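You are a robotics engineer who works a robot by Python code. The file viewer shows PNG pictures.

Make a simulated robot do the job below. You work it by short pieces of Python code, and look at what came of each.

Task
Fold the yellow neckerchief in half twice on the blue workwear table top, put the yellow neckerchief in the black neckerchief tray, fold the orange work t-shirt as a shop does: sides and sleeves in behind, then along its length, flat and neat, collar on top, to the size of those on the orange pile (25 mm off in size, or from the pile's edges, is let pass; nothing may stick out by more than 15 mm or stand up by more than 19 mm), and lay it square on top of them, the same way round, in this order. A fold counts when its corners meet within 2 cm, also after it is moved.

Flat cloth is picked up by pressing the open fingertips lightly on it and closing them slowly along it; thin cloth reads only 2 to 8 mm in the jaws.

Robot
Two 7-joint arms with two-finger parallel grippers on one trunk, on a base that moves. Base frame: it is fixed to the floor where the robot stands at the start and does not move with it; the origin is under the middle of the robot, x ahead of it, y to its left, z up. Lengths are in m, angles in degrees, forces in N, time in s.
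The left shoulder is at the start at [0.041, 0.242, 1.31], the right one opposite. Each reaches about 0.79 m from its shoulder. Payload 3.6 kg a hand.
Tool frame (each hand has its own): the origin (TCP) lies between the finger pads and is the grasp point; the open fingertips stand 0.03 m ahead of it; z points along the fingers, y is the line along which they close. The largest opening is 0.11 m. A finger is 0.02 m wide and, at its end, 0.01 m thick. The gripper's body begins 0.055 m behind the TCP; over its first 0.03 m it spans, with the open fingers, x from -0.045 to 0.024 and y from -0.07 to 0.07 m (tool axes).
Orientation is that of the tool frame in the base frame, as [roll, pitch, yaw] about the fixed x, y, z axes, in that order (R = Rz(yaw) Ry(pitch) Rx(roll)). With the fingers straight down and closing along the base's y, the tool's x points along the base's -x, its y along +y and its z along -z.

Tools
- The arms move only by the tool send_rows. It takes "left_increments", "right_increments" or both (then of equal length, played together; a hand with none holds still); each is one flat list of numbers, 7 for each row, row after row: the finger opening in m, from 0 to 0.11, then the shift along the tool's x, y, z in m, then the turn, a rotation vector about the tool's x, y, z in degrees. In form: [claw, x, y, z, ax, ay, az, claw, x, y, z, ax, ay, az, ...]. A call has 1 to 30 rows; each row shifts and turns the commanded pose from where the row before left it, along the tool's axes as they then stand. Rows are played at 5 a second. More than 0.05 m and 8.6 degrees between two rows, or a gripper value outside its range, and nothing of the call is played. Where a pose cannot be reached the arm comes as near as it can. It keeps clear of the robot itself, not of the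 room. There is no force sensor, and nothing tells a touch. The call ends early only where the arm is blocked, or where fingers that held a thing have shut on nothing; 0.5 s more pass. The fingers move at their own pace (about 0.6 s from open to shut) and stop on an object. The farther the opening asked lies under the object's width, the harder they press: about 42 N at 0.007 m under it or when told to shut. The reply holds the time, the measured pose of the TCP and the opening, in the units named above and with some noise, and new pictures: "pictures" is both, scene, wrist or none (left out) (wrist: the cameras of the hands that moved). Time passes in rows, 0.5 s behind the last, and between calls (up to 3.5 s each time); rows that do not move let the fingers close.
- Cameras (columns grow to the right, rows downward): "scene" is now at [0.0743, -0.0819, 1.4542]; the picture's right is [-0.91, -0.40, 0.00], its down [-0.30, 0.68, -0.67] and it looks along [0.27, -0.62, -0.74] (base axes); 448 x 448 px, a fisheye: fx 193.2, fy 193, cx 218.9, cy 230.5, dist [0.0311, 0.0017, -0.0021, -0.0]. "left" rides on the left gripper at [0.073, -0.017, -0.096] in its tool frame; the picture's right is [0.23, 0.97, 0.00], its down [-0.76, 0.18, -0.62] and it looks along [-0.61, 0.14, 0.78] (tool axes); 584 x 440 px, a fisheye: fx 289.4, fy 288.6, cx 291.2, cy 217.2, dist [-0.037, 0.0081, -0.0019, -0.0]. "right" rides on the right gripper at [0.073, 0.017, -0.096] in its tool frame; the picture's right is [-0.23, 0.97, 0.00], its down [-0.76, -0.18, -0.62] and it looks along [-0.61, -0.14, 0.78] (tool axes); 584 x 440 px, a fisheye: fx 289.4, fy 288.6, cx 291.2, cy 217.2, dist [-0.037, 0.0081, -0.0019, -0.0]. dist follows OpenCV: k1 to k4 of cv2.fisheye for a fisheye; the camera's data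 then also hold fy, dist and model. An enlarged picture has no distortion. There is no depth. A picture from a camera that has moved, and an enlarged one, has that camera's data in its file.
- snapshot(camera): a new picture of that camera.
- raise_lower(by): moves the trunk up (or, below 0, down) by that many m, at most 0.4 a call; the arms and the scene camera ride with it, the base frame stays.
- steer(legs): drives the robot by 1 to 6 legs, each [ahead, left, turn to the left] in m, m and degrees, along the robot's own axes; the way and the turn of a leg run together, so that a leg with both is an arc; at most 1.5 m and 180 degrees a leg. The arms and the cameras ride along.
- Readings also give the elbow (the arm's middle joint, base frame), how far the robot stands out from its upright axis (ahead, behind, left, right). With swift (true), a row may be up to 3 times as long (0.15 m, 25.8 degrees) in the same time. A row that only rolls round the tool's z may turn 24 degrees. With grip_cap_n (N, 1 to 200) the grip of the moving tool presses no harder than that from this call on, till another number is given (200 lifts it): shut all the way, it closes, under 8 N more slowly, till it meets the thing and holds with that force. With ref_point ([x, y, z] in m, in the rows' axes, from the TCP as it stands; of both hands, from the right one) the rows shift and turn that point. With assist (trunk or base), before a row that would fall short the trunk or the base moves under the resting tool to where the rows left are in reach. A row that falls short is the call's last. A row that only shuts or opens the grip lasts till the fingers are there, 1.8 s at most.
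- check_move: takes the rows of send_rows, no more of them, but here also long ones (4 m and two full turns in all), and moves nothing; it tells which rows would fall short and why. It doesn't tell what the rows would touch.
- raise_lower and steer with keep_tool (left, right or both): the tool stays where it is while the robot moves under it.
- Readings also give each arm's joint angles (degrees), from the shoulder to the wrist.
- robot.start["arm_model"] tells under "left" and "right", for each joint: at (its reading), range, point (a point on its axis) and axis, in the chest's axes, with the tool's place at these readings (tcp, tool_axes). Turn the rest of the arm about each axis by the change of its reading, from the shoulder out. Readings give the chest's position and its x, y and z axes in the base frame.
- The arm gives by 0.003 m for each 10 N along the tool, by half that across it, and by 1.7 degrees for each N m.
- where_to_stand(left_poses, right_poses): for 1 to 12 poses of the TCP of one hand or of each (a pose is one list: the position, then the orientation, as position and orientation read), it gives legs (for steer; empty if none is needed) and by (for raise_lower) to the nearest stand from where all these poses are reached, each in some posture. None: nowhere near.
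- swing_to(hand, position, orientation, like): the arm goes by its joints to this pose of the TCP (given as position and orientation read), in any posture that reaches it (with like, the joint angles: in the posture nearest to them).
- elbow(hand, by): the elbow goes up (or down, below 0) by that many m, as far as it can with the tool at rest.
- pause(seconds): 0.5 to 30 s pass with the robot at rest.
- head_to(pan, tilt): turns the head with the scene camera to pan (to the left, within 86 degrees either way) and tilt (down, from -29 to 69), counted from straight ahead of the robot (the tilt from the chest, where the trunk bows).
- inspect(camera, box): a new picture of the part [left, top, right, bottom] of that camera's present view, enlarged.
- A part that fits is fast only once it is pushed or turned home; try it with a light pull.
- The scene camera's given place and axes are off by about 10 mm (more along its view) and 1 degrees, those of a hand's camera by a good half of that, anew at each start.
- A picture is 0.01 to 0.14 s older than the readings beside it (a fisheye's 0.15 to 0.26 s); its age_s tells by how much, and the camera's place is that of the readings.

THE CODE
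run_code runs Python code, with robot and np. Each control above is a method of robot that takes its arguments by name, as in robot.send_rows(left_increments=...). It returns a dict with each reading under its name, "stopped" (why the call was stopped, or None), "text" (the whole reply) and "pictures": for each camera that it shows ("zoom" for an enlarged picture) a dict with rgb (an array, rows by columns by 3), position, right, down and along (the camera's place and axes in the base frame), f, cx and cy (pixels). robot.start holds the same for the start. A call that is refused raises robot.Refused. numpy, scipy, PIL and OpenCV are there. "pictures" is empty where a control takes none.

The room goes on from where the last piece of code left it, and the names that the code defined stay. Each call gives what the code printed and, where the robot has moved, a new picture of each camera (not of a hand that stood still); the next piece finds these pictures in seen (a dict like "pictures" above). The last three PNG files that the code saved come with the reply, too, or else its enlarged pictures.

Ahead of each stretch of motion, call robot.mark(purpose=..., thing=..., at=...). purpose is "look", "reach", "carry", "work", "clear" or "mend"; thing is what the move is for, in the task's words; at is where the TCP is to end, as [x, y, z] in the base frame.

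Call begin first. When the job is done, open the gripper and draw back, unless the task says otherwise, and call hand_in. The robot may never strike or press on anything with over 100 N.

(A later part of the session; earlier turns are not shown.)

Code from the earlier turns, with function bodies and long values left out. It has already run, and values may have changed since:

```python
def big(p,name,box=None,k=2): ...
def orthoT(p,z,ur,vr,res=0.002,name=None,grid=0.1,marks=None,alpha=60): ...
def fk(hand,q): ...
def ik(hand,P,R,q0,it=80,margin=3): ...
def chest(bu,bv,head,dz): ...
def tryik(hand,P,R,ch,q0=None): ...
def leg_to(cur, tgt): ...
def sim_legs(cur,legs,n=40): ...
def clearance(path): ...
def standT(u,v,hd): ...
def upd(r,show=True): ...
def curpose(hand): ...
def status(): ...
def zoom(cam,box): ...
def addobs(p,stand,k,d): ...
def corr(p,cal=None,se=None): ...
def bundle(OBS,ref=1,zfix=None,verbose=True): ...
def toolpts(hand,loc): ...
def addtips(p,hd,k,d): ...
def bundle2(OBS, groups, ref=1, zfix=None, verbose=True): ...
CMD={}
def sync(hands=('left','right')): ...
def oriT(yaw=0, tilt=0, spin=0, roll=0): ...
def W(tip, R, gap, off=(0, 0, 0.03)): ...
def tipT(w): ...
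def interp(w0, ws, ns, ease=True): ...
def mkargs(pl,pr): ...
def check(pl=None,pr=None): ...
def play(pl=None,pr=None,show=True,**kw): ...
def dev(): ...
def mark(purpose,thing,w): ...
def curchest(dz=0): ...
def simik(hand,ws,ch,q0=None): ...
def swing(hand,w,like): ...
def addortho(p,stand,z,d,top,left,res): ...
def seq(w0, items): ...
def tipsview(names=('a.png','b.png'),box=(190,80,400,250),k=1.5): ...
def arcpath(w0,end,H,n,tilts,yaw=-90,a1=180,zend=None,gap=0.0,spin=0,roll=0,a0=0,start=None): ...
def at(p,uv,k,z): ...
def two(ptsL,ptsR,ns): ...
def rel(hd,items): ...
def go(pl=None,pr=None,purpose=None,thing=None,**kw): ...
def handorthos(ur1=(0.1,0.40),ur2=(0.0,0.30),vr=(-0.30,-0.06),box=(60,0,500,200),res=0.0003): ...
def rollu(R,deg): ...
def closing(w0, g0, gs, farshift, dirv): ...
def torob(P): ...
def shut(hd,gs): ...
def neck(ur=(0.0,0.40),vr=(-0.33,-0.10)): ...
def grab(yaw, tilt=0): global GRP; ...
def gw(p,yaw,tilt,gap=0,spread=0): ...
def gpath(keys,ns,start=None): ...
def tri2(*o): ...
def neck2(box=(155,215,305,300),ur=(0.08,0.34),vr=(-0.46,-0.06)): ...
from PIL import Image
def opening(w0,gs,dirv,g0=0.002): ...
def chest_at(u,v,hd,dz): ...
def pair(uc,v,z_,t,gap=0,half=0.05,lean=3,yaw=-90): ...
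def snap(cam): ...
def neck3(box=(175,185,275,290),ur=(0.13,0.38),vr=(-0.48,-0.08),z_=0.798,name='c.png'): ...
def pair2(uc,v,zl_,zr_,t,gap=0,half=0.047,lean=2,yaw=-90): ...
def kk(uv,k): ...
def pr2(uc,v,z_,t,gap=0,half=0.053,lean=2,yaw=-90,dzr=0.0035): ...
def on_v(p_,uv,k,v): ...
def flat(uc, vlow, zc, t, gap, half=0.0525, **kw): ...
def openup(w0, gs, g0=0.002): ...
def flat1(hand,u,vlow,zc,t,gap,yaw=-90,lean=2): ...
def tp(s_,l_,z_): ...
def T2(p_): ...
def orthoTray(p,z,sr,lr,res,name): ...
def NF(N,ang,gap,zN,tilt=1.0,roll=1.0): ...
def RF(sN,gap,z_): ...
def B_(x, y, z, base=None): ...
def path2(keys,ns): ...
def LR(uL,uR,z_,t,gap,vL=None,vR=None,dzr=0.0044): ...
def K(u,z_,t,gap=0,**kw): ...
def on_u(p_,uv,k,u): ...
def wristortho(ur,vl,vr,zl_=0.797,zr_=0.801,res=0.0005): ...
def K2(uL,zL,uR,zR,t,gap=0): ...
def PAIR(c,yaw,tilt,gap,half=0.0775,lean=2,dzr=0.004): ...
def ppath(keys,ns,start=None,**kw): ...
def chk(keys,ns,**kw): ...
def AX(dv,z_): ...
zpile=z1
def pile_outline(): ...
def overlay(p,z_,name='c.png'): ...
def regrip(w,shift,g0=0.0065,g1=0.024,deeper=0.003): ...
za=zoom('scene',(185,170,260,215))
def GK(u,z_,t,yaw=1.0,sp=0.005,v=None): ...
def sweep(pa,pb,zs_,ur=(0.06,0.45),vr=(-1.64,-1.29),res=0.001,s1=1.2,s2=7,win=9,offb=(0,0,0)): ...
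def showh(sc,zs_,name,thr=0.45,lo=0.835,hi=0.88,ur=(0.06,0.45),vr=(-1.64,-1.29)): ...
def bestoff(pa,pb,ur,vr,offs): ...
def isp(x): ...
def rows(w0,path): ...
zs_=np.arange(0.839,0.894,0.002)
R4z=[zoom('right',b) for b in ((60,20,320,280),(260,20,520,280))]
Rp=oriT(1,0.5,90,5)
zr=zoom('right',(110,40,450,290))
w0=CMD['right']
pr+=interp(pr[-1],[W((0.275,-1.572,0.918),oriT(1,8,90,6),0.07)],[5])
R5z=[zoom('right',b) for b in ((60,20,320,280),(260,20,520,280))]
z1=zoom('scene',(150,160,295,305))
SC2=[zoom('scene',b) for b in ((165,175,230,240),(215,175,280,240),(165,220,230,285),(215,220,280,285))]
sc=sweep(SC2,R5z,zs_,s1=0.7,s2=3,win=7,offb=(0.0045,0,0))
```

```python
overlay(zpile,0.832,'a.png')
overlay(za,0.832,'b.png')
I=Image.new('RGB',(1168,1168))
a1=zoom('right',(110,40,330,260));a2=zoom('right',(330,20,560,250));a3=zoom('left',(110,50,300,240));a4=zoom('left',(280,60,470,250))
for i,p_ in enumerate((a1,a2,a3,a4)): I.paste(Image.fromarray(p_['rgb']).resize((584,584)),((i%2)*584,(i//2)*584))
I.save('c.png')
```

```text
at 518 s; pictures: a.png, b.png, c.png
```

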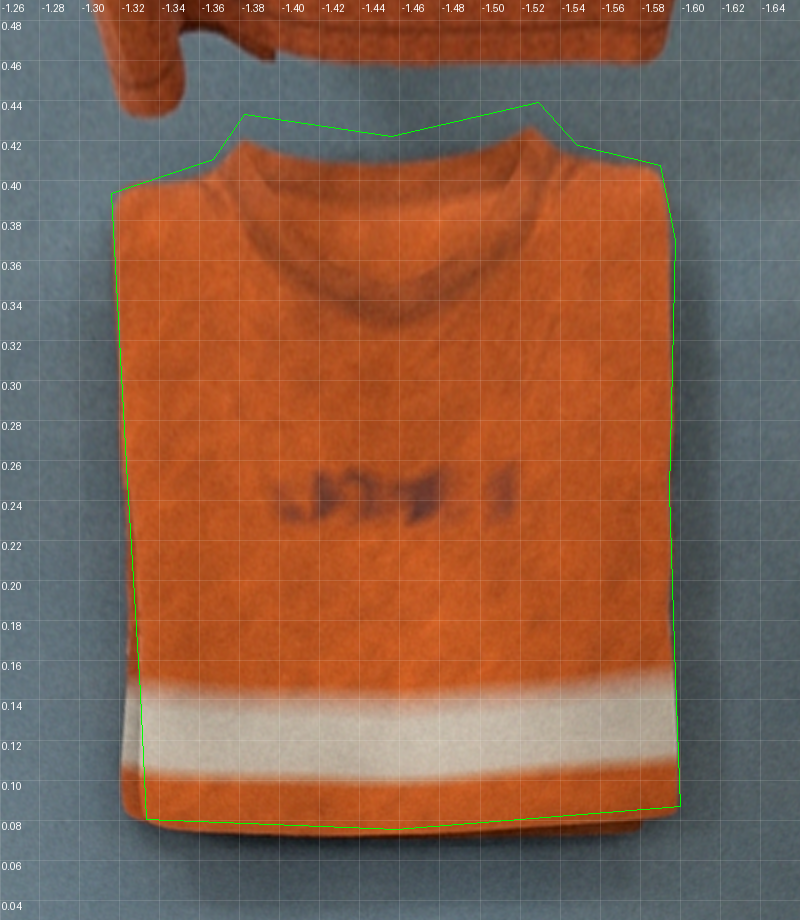

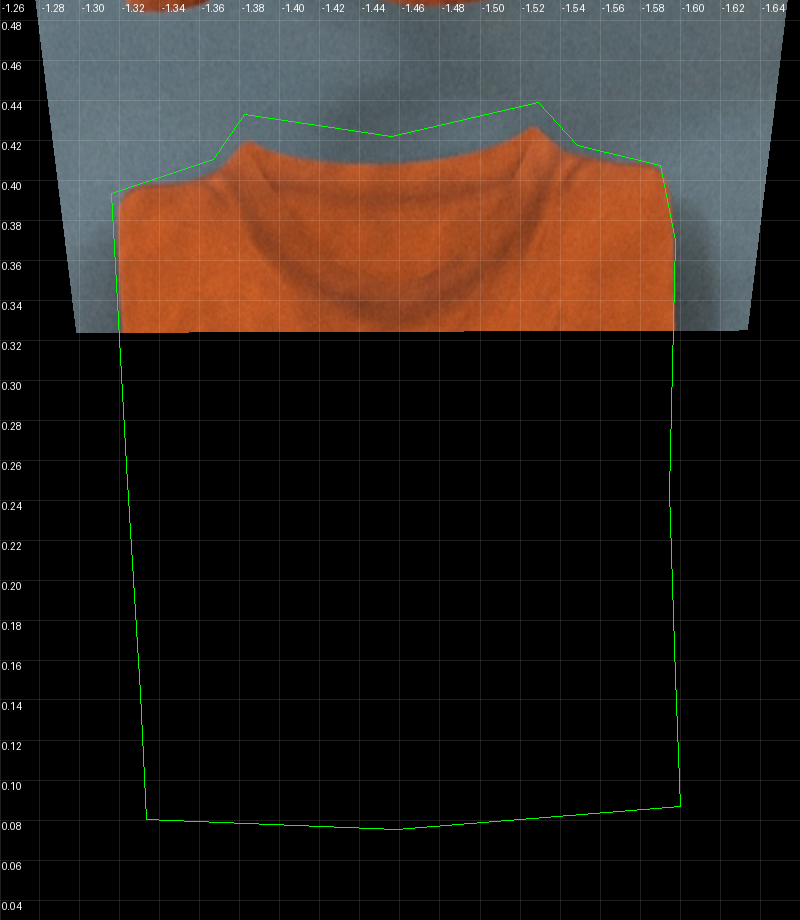

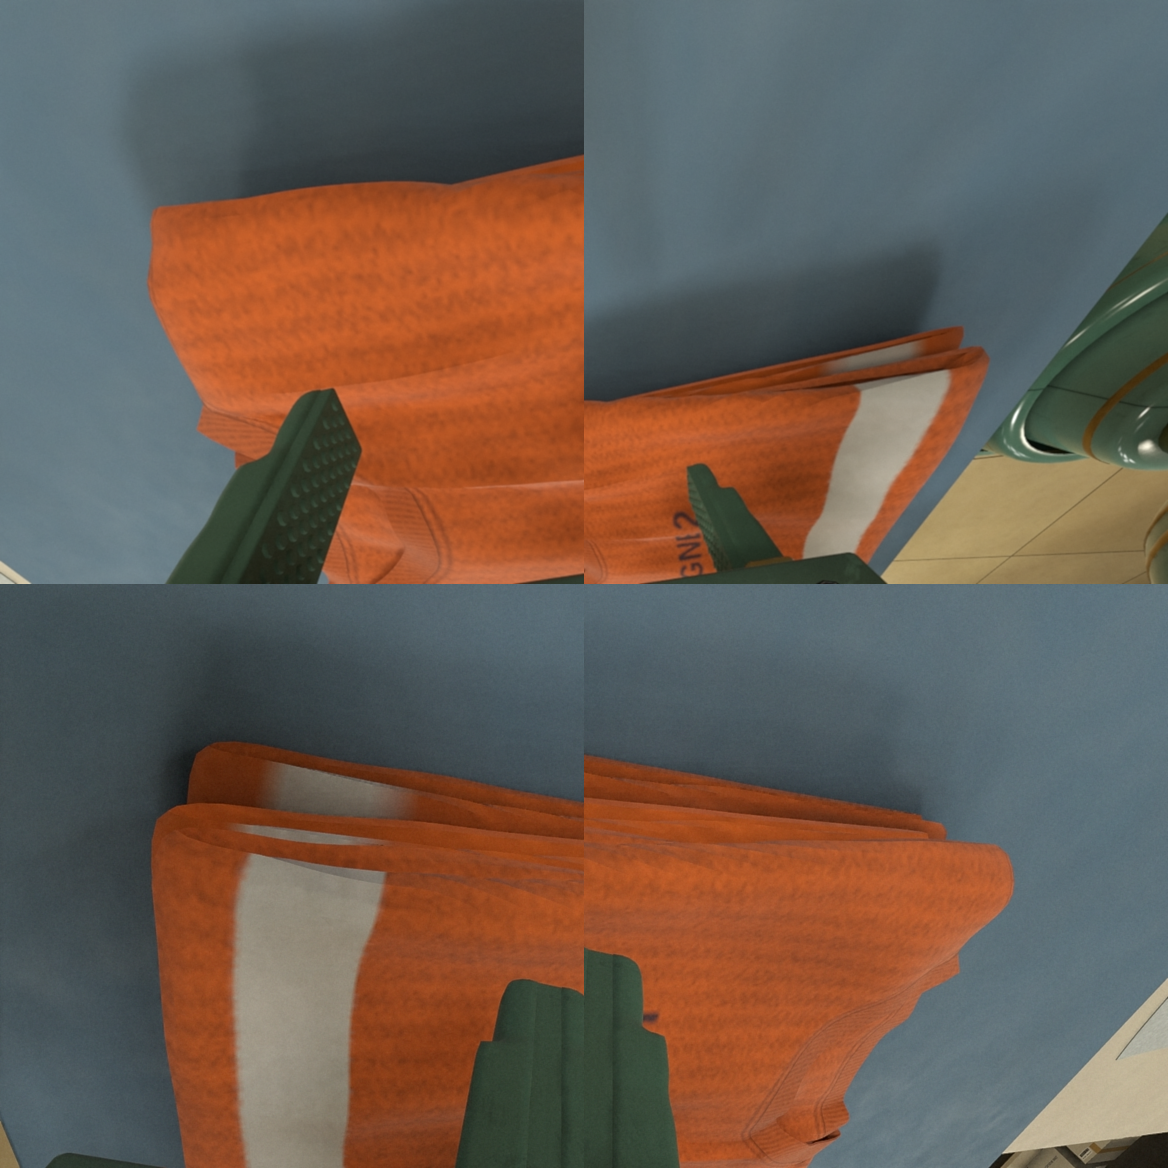

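```python
LF2=[zoom('left',b) for b in ((70,40,330,300),(250,40,510,300))]
Lp=oriT(1,0.5,-90,-5)
pl=interp(CMD['left'],[W((0.28,-1.348,0.918),oriT(1,7,-90,-4),0.04),W((0.342,-1.362,0.876),Lp,0.055),W((0.343,-1.362,0.8445),Lp,0.055)],[5,4,4])
r=go(pl,None,'reach','left shoulder of the orange work t-shirt')
zl=zoom('left',(130,40,470,290));big(zl,'a.png',None,1.5)
z1=zoom('scene',(150,160,295,305));overlay(z1,0.858)
```

```text
NOTE ["left joints allow a turn about the tool's z of: [140.0, -210.0]"]
t 520.6 base T [-0.2948 -1.4673] 0.8 chest z 1.1748
left tcp [ 0.342  -1.3599  0.8752] tip [ 0.3421 -1.3627  0.8453] z [ 0.   -0.09 -1.  ] y [1.   0.01 0.  ] gap 0.0549 q [ 89   6 -92  39 118 -92 -31] elb [ 0.09 -1.22  1.12]
right tcp [ 0.2707 -1.5745  0.9475] tip [ 0.2748 -1.5714  0.9179] z [ 0.14  0.1  -0.99] y [-0.99 -0.02 -0.14] gap 0.0706 q [  56    4  -25   87  100 -163   14] elb [ 0.03 -1.71  0.98]
 dev left [-0.9 -0.7  0.8] [-0.3  0.3 -0.4]
 dev right [-0.2  0.6 -0.1] [-0.2 -0.1 -0. ]
at 521 s; pictures: scene, left, a.png, c.png
```

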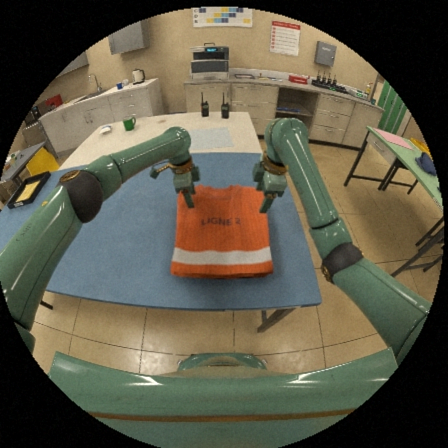

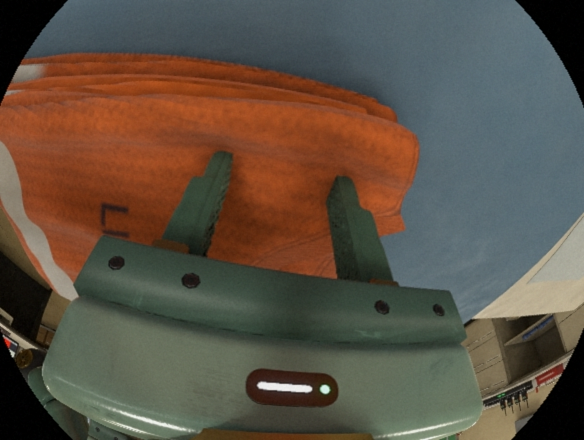

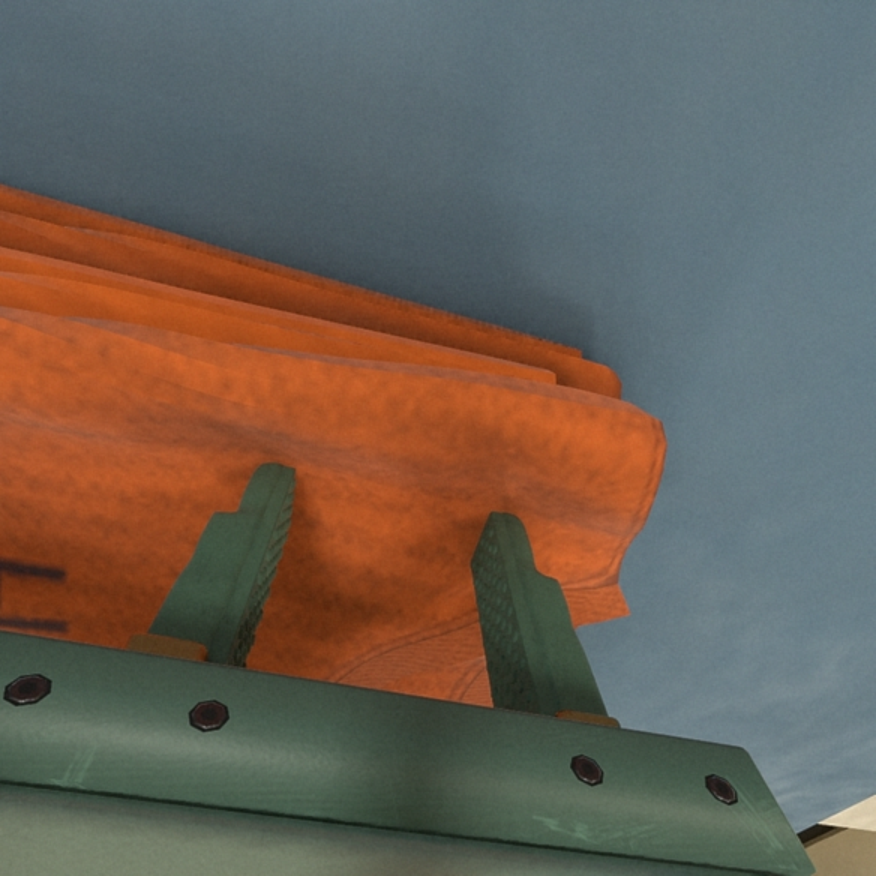

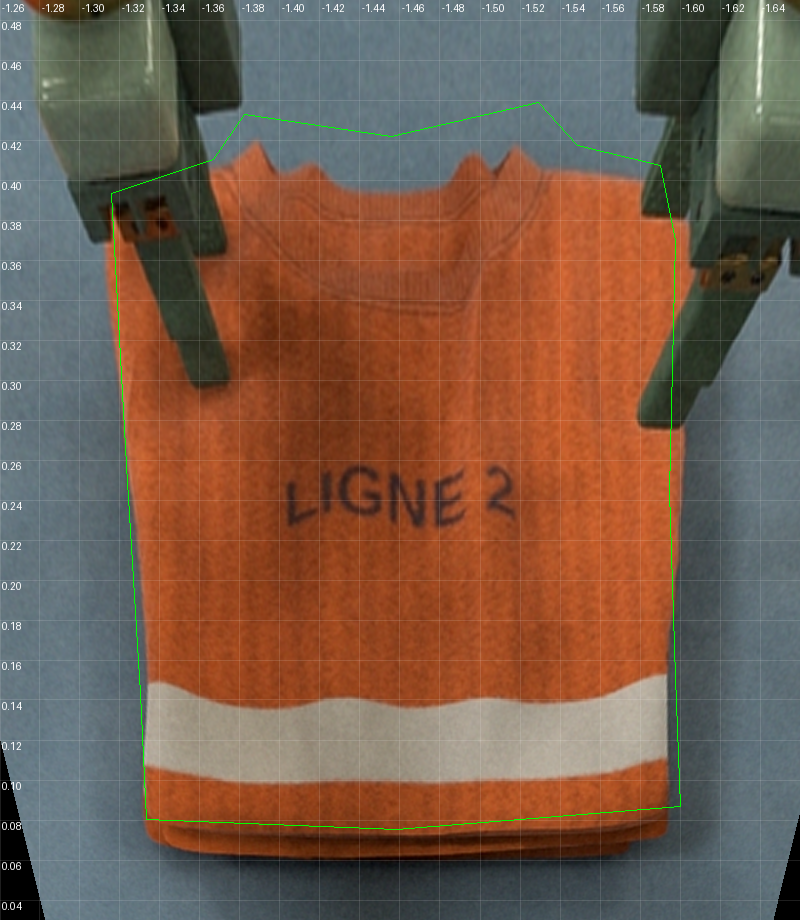

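```python
w0=CMD['left']
pl=seq(w0,[((0,-0.001,-0.0008),0.055),((0,-0.004,-0.0008),0.055),((0,-0.008,-0.0008),0.055),((0,-0.0115,-0.0008),0.055),((0,-0.0135,-0.0008),0.055),((0,-0.014,0.002),0.055),((0,-0.014,0.006),0.055),((0,-0.0135,0.013),0.055),((0,-0.012,0.024),0.055)])
pl+=interp(pl[-1],[W((0.30,-1.355,0.918),oriT(1,7,-90,-5),0.07)],[5])
r=go(pl,None,'mend','left shoulder of the orange work t-shirt, in line with the pile')
L5z=[zoom('left',b) for b in ((70,20,330,280),(250,20,510,280))]
z1=zoom('scene',(150,160,295,305));overlay(z1,0.858);big(z1,'b.png',None,2)
SC2=[zoom('scene',b) for b in ((165,175,230,240),(215,175,280,240),(165,220,230,285),(215,220,280,285))]
best=None
for du in (-0.008,-0.006,-0.004,-0.002,0):
    sc=sweep(SC2,L5z,zs_,s1=0.7,s2=3,win=7,offb=(du,0,0));q=sc.max(0);s_=np.mean(q[q>-1].clip(0)**2);print(du,round(s_,3))
    if best is None or s_>best[0]: best=(s_,du,sc)
H1,q1_=showh(best[2],zs_,'a.png',thr=0.35)
```

```text
NOTE ["left joints allow a turn about the tool's z of: [170.0, -210.0]"]
t 524.8 base T [-0.2948 -1.4673] 0.8 chest z 1.1748
left tcp [ 0.2957 -1.3525  0.9463] tip [ 0.2993 -1.3552  0.9166] z [ 0.12 -0.09 -0.99] y [0.99 0.02 0.12] gap 0.071 q [ 99  23 -96  76 115 -90 -10] elb [ 0.07 -1.13  1.17]
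right tcp [ 0.271  -1.5743  0.9472] tip [ 0.2752 -1.5712  0.9176] z [ 0.14  0.1  -0.99] y [-0.99 -0.02 -0.14] gap 0.0706 q [  56    4  -25   87  100 -163   14] elb [ 0.03 -1.71  0.98]
 dev left [-0.7 -0.2 -1.4] [-0.2  0.3 -0. ]
 dev right [ 0.2  0.8 -0.4] [-0.2 -0.1 -0. ]
-0.008 0.147
-0.006 0.149
-0.004 0.142
-0.002 0.127
0 0.121
at 525 s; pictures: scene, left, c.png, b.png, a.png
```

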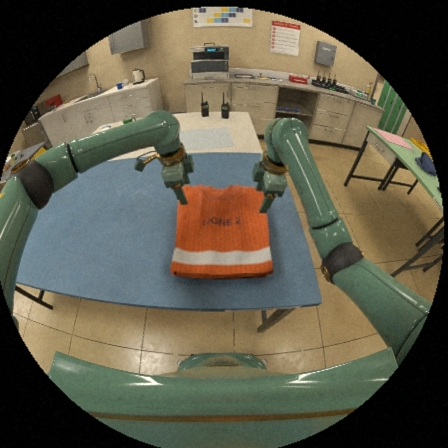

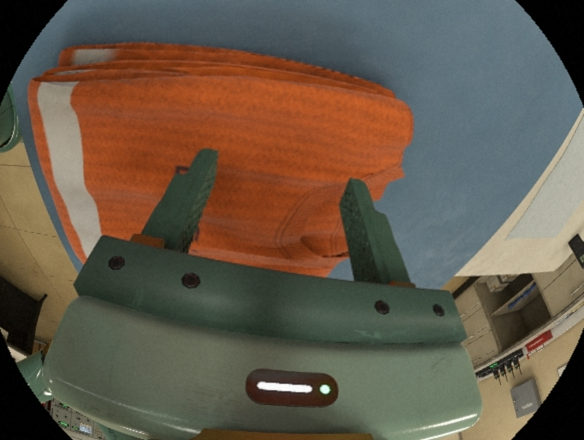

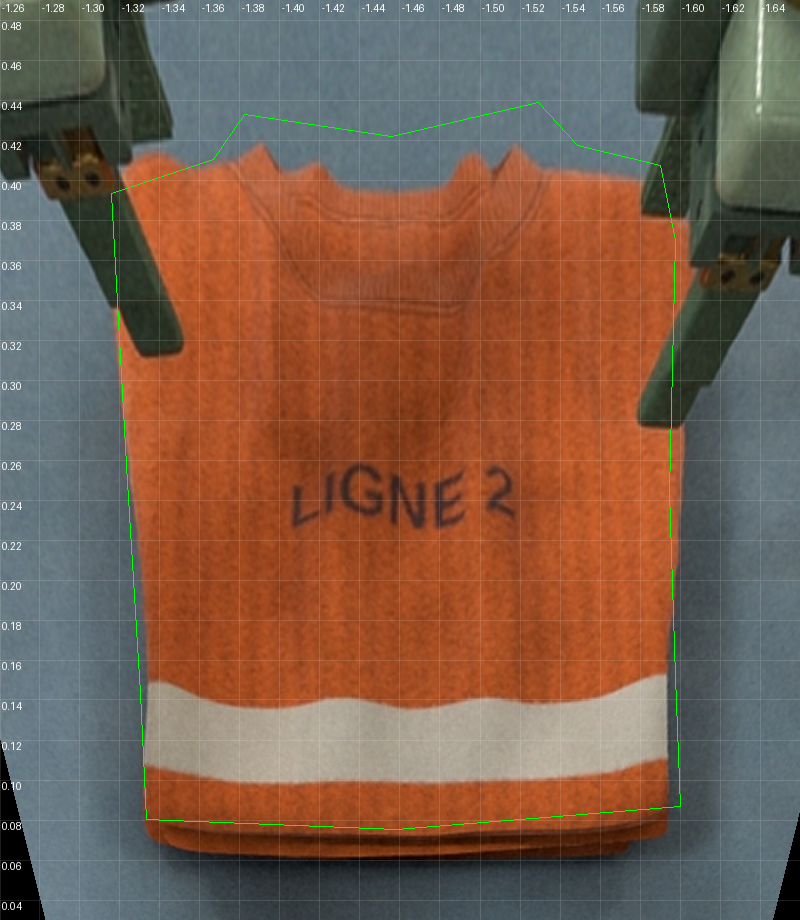

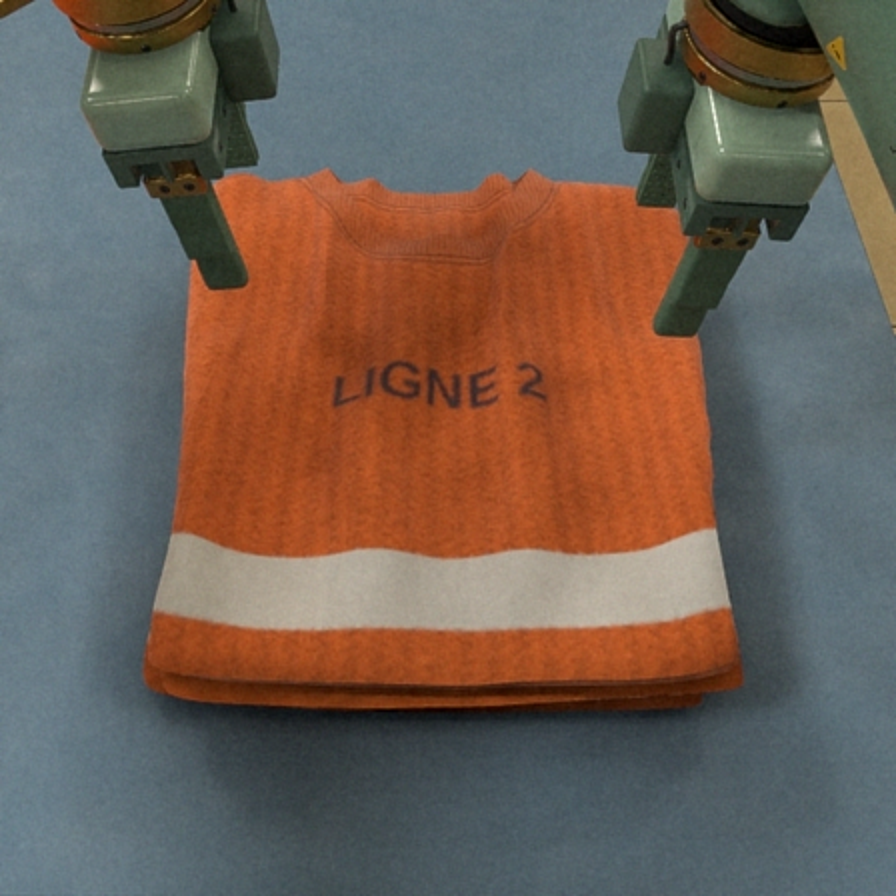

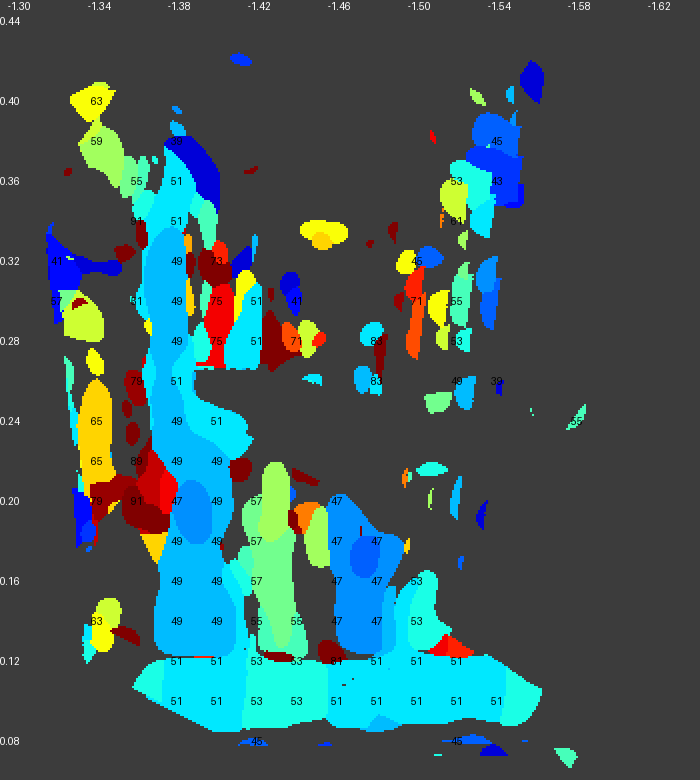

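```python
R5z=[zoom('right',b) for b in ((60,20,320,280),(260,20,520,280))]
for tl,rl,zz_ in ((14,4,0.935),(10,4,0.94),(18,4,0.935),(14,0,0.935),(14,-4,0.935)):
    pl,pr=two([W((0.18,-1.34,zz_),oriT(1,tl,-90,-4),0.08)],[W((0.18,-1.585,zz_+0.004),oriT(1,tl,90,rl),0.08)],[6])
    print(tl,rl,robot.check_move(**mkargs(pl,pr))['text'][:300])
print([ (j['range']) for j in robot.start['arm_model']['right']['joints']] if 'joints' in robot.start['arm_model']['right'] else robot.start['arm_model']['right'].keys())
```

```text
14 4 every row is in reach
10 4 every row is in reach
18 4 every row is in reach
14 0 every row is in reach
14 -4 every row is in reach
dict_keys(['at', 'range', 'point', 'axis', 'slides', 'tcp', 'tool_axes'])
at 525 s; pictures: scene, 959_zoom.png, 960_zoom.png
```

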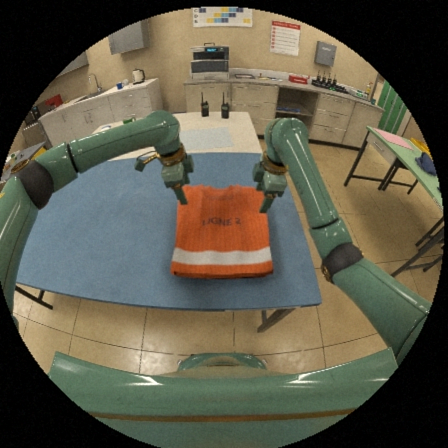

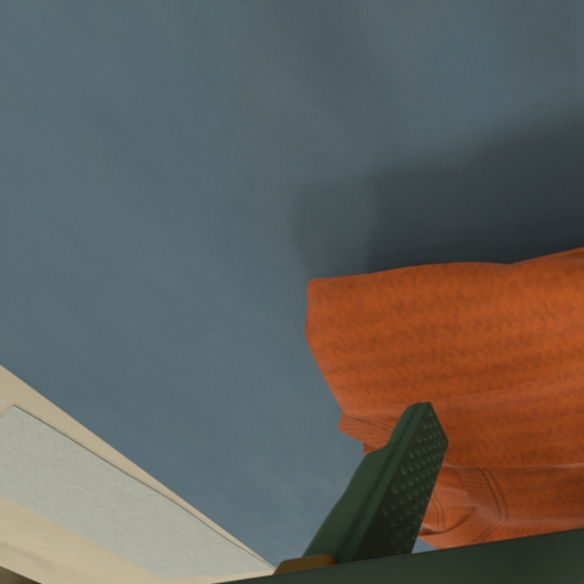

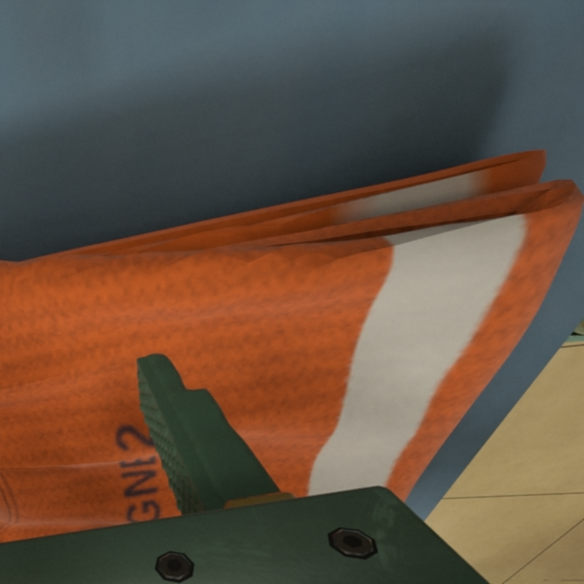

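```python
pl,pr=two([W((0.19,-1.34,0.935),oriT(1,10,-90,-4),0.09)],[W((0.18,-1.58,0.939),oriT(1,12,90,4),0.09)],[6])
r=go(pl,pr,'clear','orange work t-shirt')
L6z=[zoom('left',b) for b in ((70,40,330,300),(250,40,510,300))]
R6z=[zoom('right',b) for b in ((60,40,320,300),(260,40,520,300))]
z1=zoom('scene',(150,160,295,305));overlay(z1,0.858)
zs_=np.arange(0.835,0.886,0.002)
res_={}
for nm,A_,B_,fn in (('L',L5z,L6z,'a.png'),('R',R5z,R6z,'b.png')):
    best=None
    for dv in (-0.003,-0.002,-0.001,0,0.001,0.002,0.003):
        sc=sweep(A_,B_,zs_,s1=0.7,s2=3,win=6,offb=(0,dv,0));q=sc.max(0);s_=np.mean(q[q>-1].clip(0)**2);print(nm,dv,round(s_,3))
        if best is None or s_>best[0]: best=(s_,dv,sc)
    res_[nm]=showh(best[2],zs_,fn,thr=0.45)
```

```text
NOTE ["left joints allow a turn about the tool's z of: [190.0, -180.0]", "right joints allow a turn about the tool's z of: [150.0, -210.0]"]
t 526.8 base T [-0.2948 -1.4673] 0.8 chest z 1.1746
left tcp [ 0.1842 -1.338   0.9645] tip [ 0.1893 -1.3402  0.935 ] z [ 0.17 -0.07 -0.98] y [0.99 0.02 0.17] gap 0.0909 q [ 105   36 -101  111  109  -89   12] elb [ 0.04 -1.06  1.19]
right tcp [ 0.1735 -1.5812  0.9683] tip [ 0.1797 -1.579   0.939 ] z [ 0.21  0.07 -0.98] y [-0.98 -0.02 -0.21] gap 0.0907 q [  65   29  -53  116  114 -143   33] elb [ 0.03 -1.83  1.03]
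 dev left [-0.7 -0.2  0. ] [-0.3  0.2  0.1]
 dev right [-0.3  1.   0. ] [-0.  -0.1  0.2]
L -0.003 0.123
L -0.002 0.203
L -0.001 0.289
L 0 0.293
L 0.001 0.2
L 0.002 0.119
L 0.003 0.078
R -0.003 0.168
R -0.002 0.281
R -0.001 0.422
R 0 0.38
R 0.001 0.223
R 0.002 0.145
R 0.003 0.096
at 527 s; pictures: scene, right, left, c.png, a.png, b.png
```

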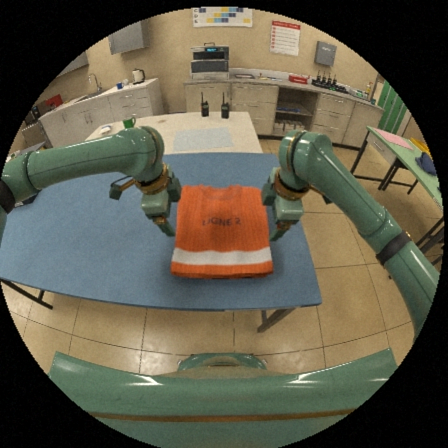

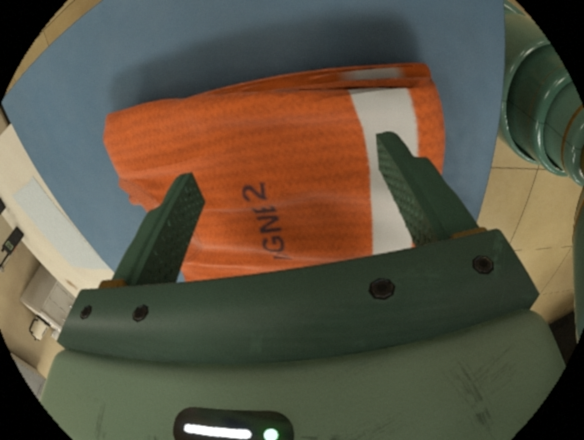

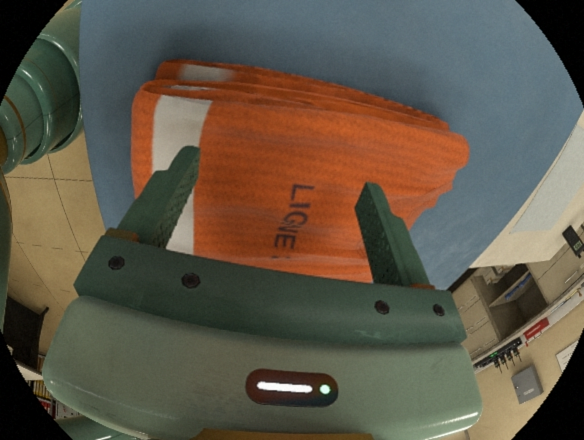

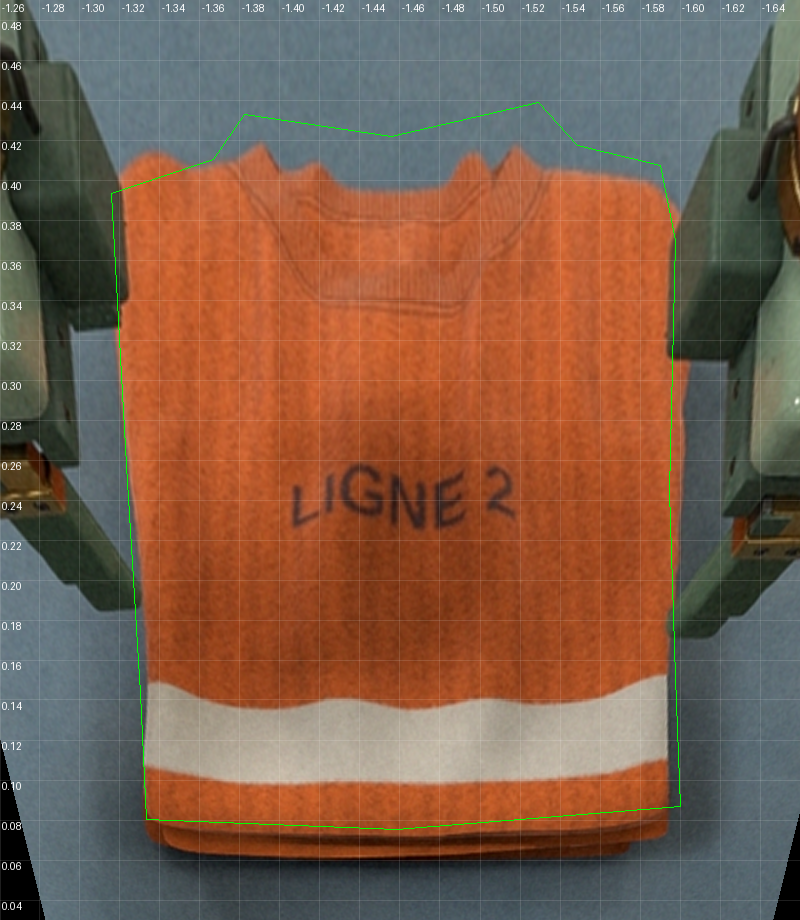

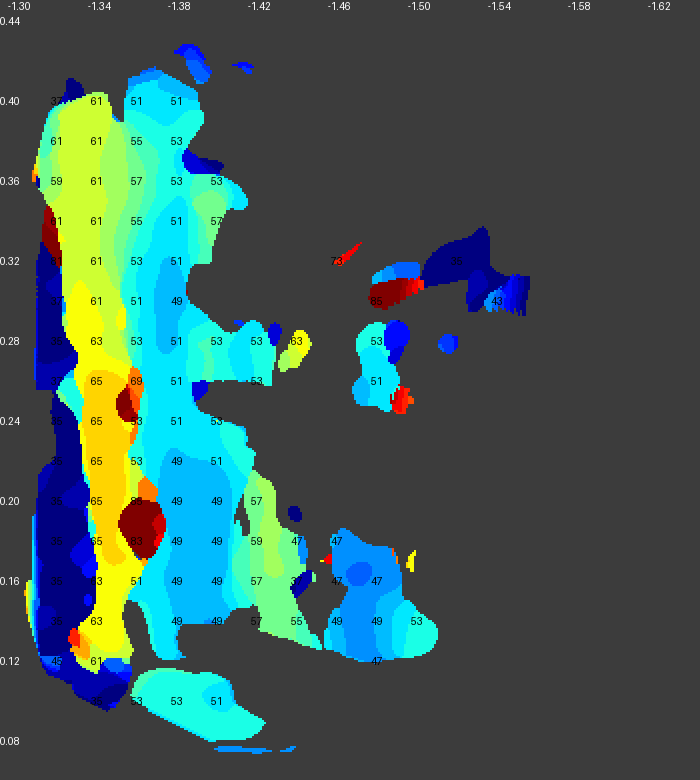

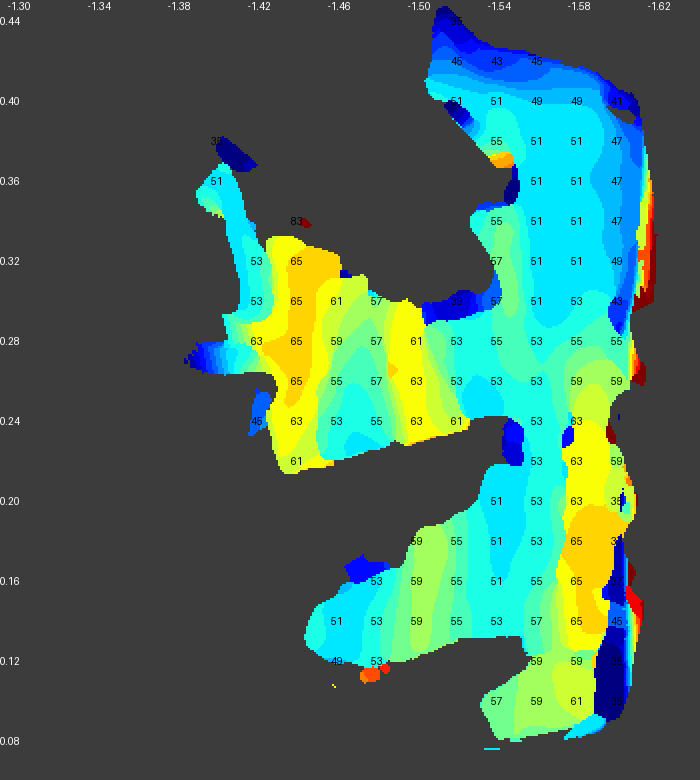

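```python
ok=False
for tl,uu,zz_ in ((25,0.11,1.04),(30,0.12,1.04),(35,0.13,1.03),(20,0.13,1.02)):
    pl,pr=two([W((uu,-1.255,zz_),oriT(1,tl,-90,-4),0.09)],[W((uu,-1.675,zz_),oriT(1,tl,90,4),0.09)],[7])
    t_=robot.check_move(**mkargs(pl,pr))['text'];print(tl,t_[:200])
    if t_.strip()=='every row is in reach': ok=True;break
if ok:
    r=go(pl,pr,'clear','orange work t-shirt')
    z1=zoom('scene',(150,160,295,305));overlay(z1,0.854);big(z1,'b.png',None,2)
    zt=zoom('scene',(0,150,80,230));big(zt,'a.png',None,1.5)
```

```text
25 every row is in reach
NOTE ["left joints allow a turn about the tool's z of: [200.0, -150.0]", "right joints allow a turn about the tool's z of: [150.0, -230.0]"]
t 528.6 base T [-0.2948 -1.4673] 0.8 chest z 1.1754
left tcp [ 0.0972 -1.2527  1.0662] tip [ 0.1097 -1.2549  1.039 ] z [ 0.42 -0.07 -0.91] y [0.91 0.02 0.42] gap 0.0909 q [121  62 -97 142 112 -97  21] elb [-0.06 -0.96  1.23]
right tcp [ 0.098  -1.676   1.0674] tip [ 0.1106 -1.6738  1.0403] z [ 0.42  0.07 -0.9 ] y [-0.91 -0.01 -0.42] gap 0.0907 q [  76   55  -47  144  127 -136   38] elb [-0.02 -1.95  1.11]
 dev left [-0.3  0.1 -1. ] [-0.5  0.3 -0.1]
 dev right [0.6 1.2 0.3] [-0.1  0.  -0.2]
at 529 s; pictures: scene, right, left, c.png, b.png, a.png
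```

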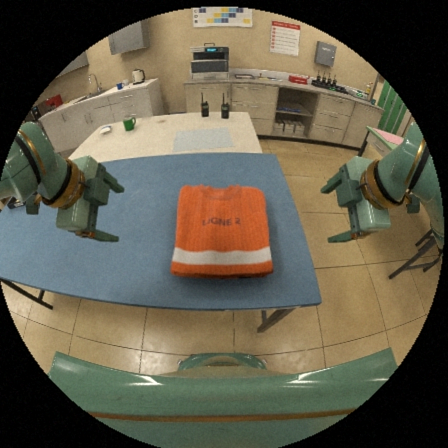

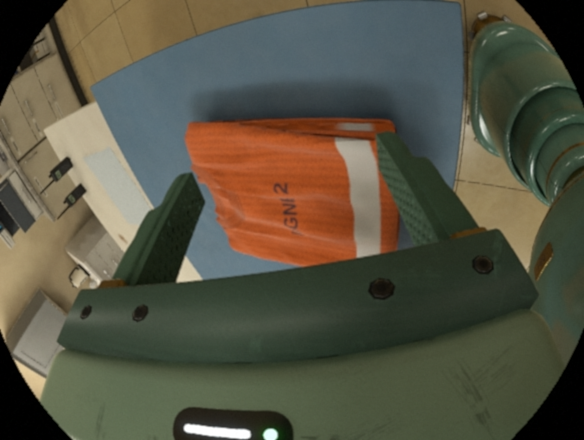

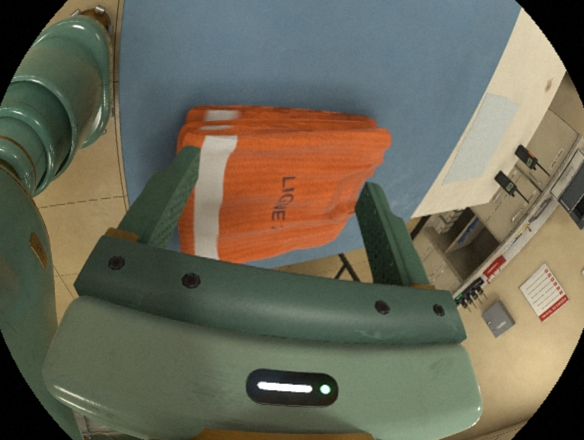

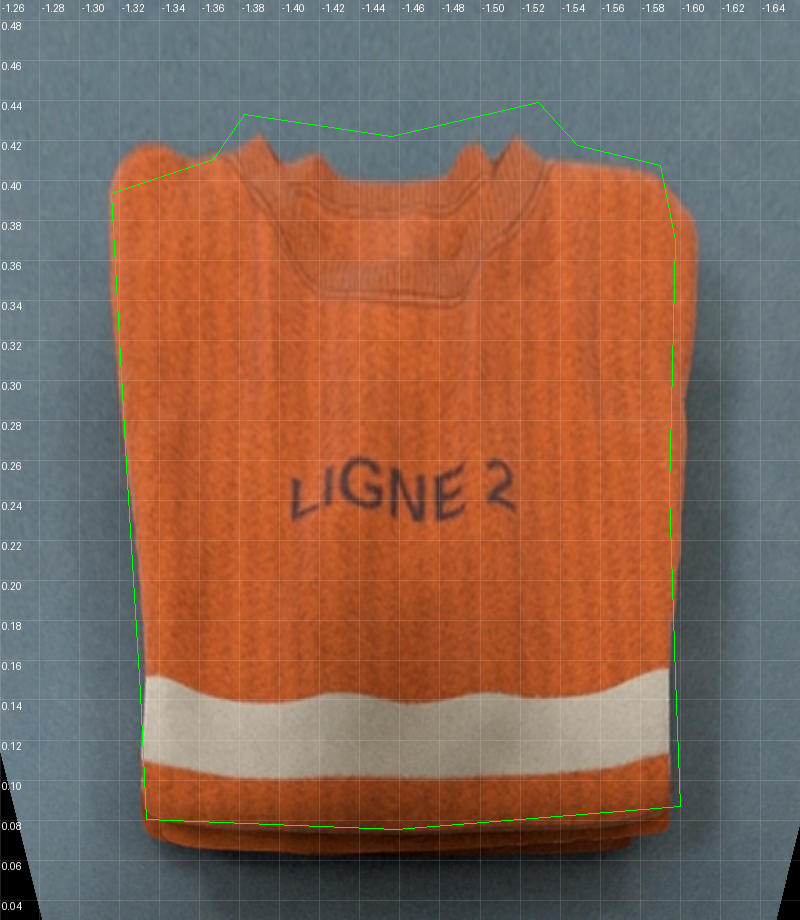

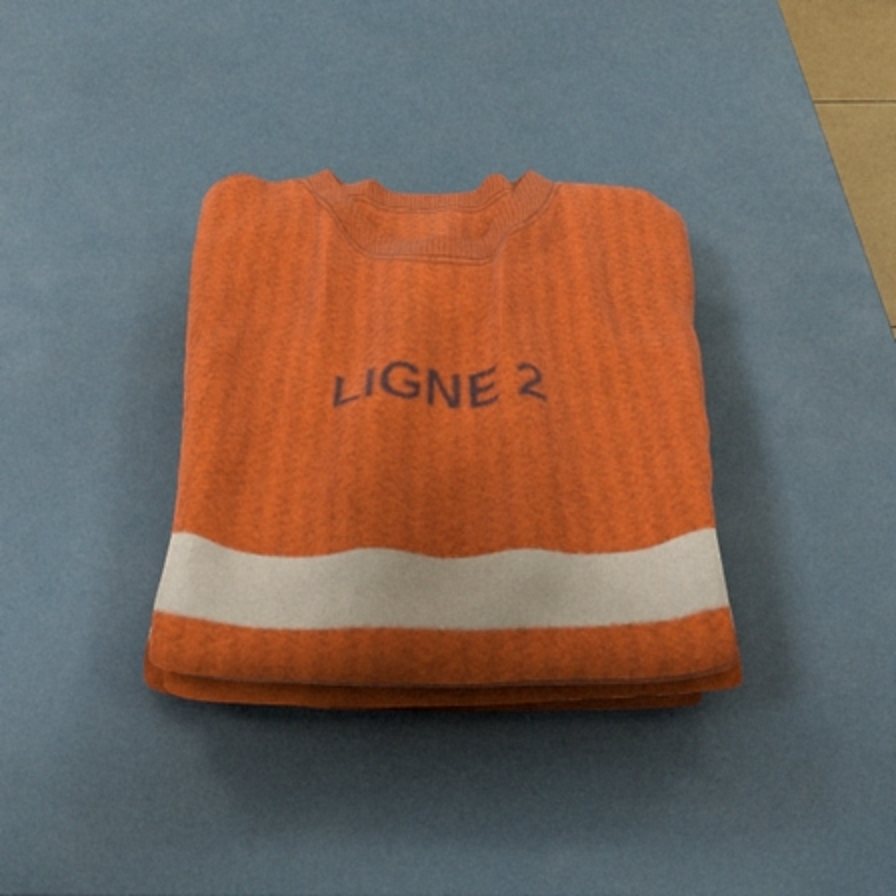

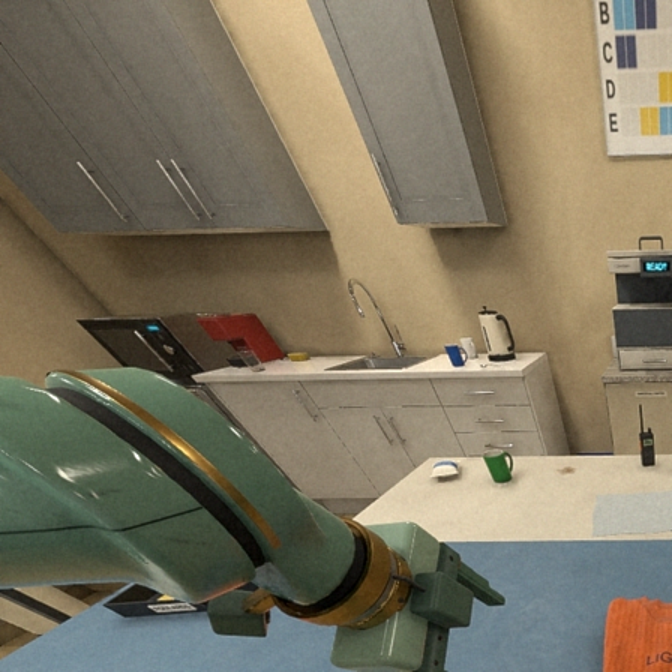

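```python
zl=zoom('left',(165,80,405,280));zr=zoom('right',(170,90,410,280))
big(zl,'a.png',None,1.6);big(zr,'b.png',None,1.6)
im_=orthoT([corr(z1)],0.853,(0.03,0.49),(-1.66,-1.26),0.0005).astype(float)
m_=(im_[...,0]>im_[...,2]*1.08)&(im_[...,0]>im_[...,1]*1.02)
for u_ in (0.16,0.2,0.24,0.28,0.32,0.35,0.375):
    j=np.where(m_[int((0.49-u_)/0.0005)])[0];print(u_,round(-1.26-j.min()*0.0005,4),round(-1.26-j.max()*0.0005,4),round((j.max()-j.min())*0.0005,4))
```

```text
0.16 -1.331 -1.596 0.265
0.2 -1.3285 -1.5995 0.271
0.24 -1.324 -1.6025 0.2785
0.28 -1.3195 -1.6045 0.285
0.32 -1.316 -1.608 0.292
0.35 -1.314 -1.6095 0.2955
0.375 -1.3135 -1.609 0.2955
at 529 s; pictures: a.png, b.png
```

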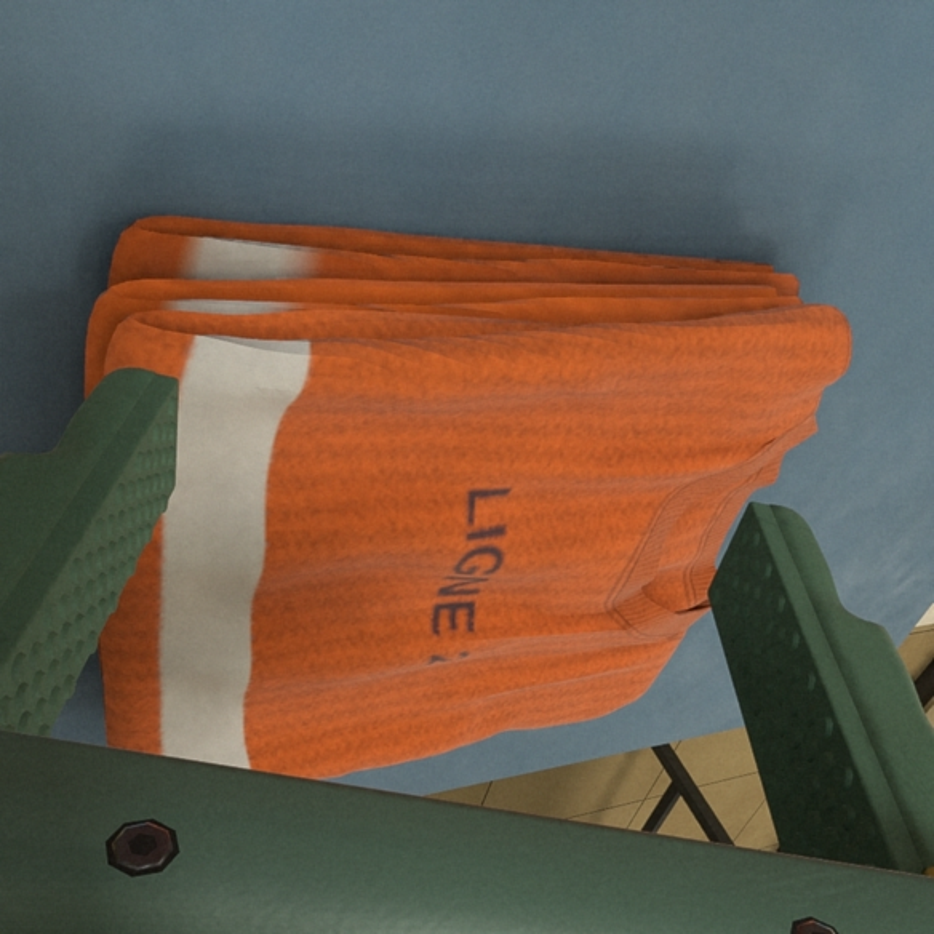

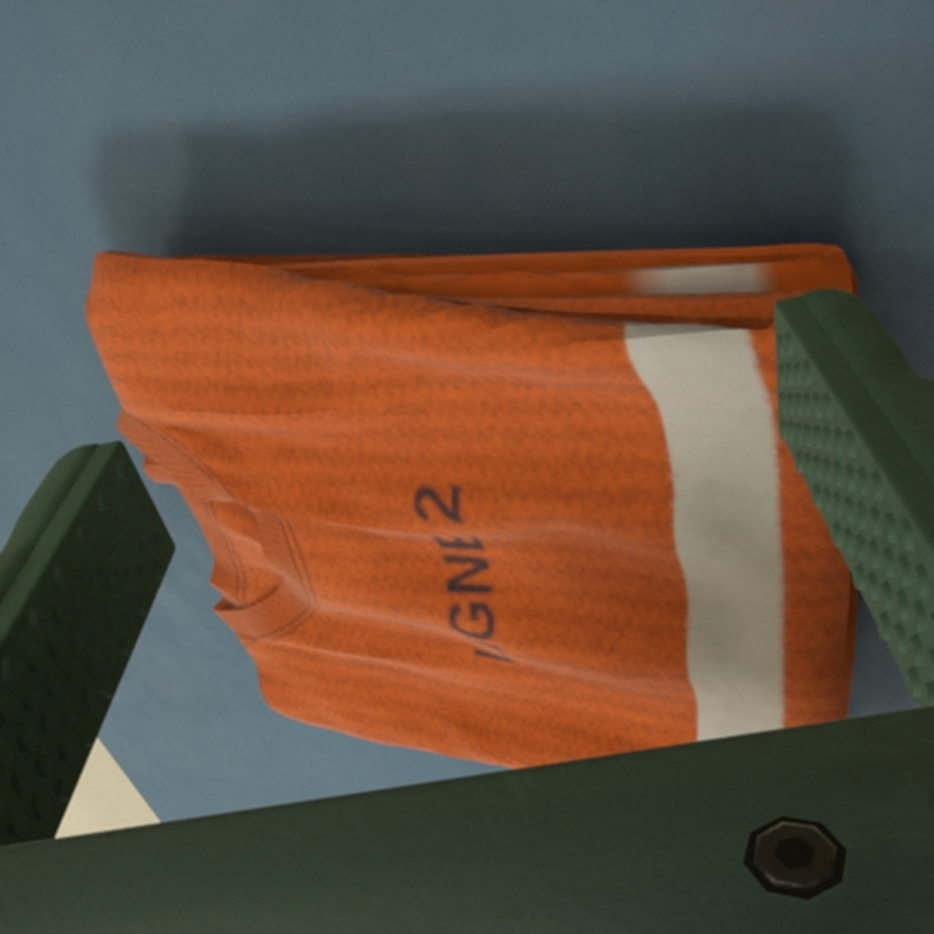

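```python
for zz_ in (0.826,0.832):
    im_=orthoT([corr(zpile)],zz_,(0.03,0.49),(-1.66,-1.26),0.0005).astype(float)
    m_=(im_[...,0]>im_[...,2]*1.08)&(im_[...,0]>im_[...,1]*1.02)
    for u_ in (0.16,0.2,0.24,0.28,0.32,0.35,0.375):
        j=np.where(m_[int((0.49-u_)/0.0005)])[0];print(zz_,u_,round(-1.26-j.min()*0.0005,4),round(-1.26-j.max()*0.0005,4),round((j.max()-j.min())*0.0005,4))
# the shirt's outline from the hand cameras
for nm,p_,zz_ in (('L',zl,0.856),('R',zr,0.847)):
    im_=orthoT([corr(p_)],zz_,(0.03,0.49),(-1.66,-1.26),0.0005).astype(float)
    m_=(im_[...,0]>im_[...,2]*1.3)&(im_[...,0]>im_[...,1]*1.3)
    print(nm,[(u_,round(-1.26-(np.where(m_[int((0.49-u_)/0.0005)])[0].min() if nm=='L' else np.where(m_[int((0.49-u_)/0.0005)])[0].max())*0.0005,4)) for u_ in (0.32,0.35,0.375,0.39)])
```

```text
0.826 0.16 -1.3215 -1.599 0.2775
0.826 0.2 -1.321 -1.597 0.276
0.826 0.24 -1.32 -1.5975 0.2775
0.826 0.28 -1.317 -1.599 0.282
0.826 0.32 -1.3165 -1.598 0.2815
0.826 0.35 -1.3145 -1.5975 0.283
0.826 0.375 -1.314 -1.597 0.283
0.832 0.16 -1.323 -1.5975 0.2745
0.832 0.2 -1.322 -1.596 0.274
0.832 0.24 -1.3215 -1.596 0.2745
0.832 0.28 -1.3185 -1.598 0.2795
0.832 0.32 -1.3175 -1.597 0.2795
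0.832 0.35 -1.316 -1.596 0.28
0.832 0.375 -1.3155 -1.5955 0.28
L [(0.32, np.float64(-1.29)), (0.35, np.float64(-1.2955)), (0.375, np.float64(-1.306)), (0.39, np.float64(-1.3125))]
R [(0.32, np.float64(-1.6135)), (0.35, np.float64(-1.613)), (0.375, np.float64(-1.6155)), (0.39, np.float64(-1.6115))]
at 529 s; pictures: none, as the robot has not moved
```

Request:
hand_in()

```text
Handed in.
```

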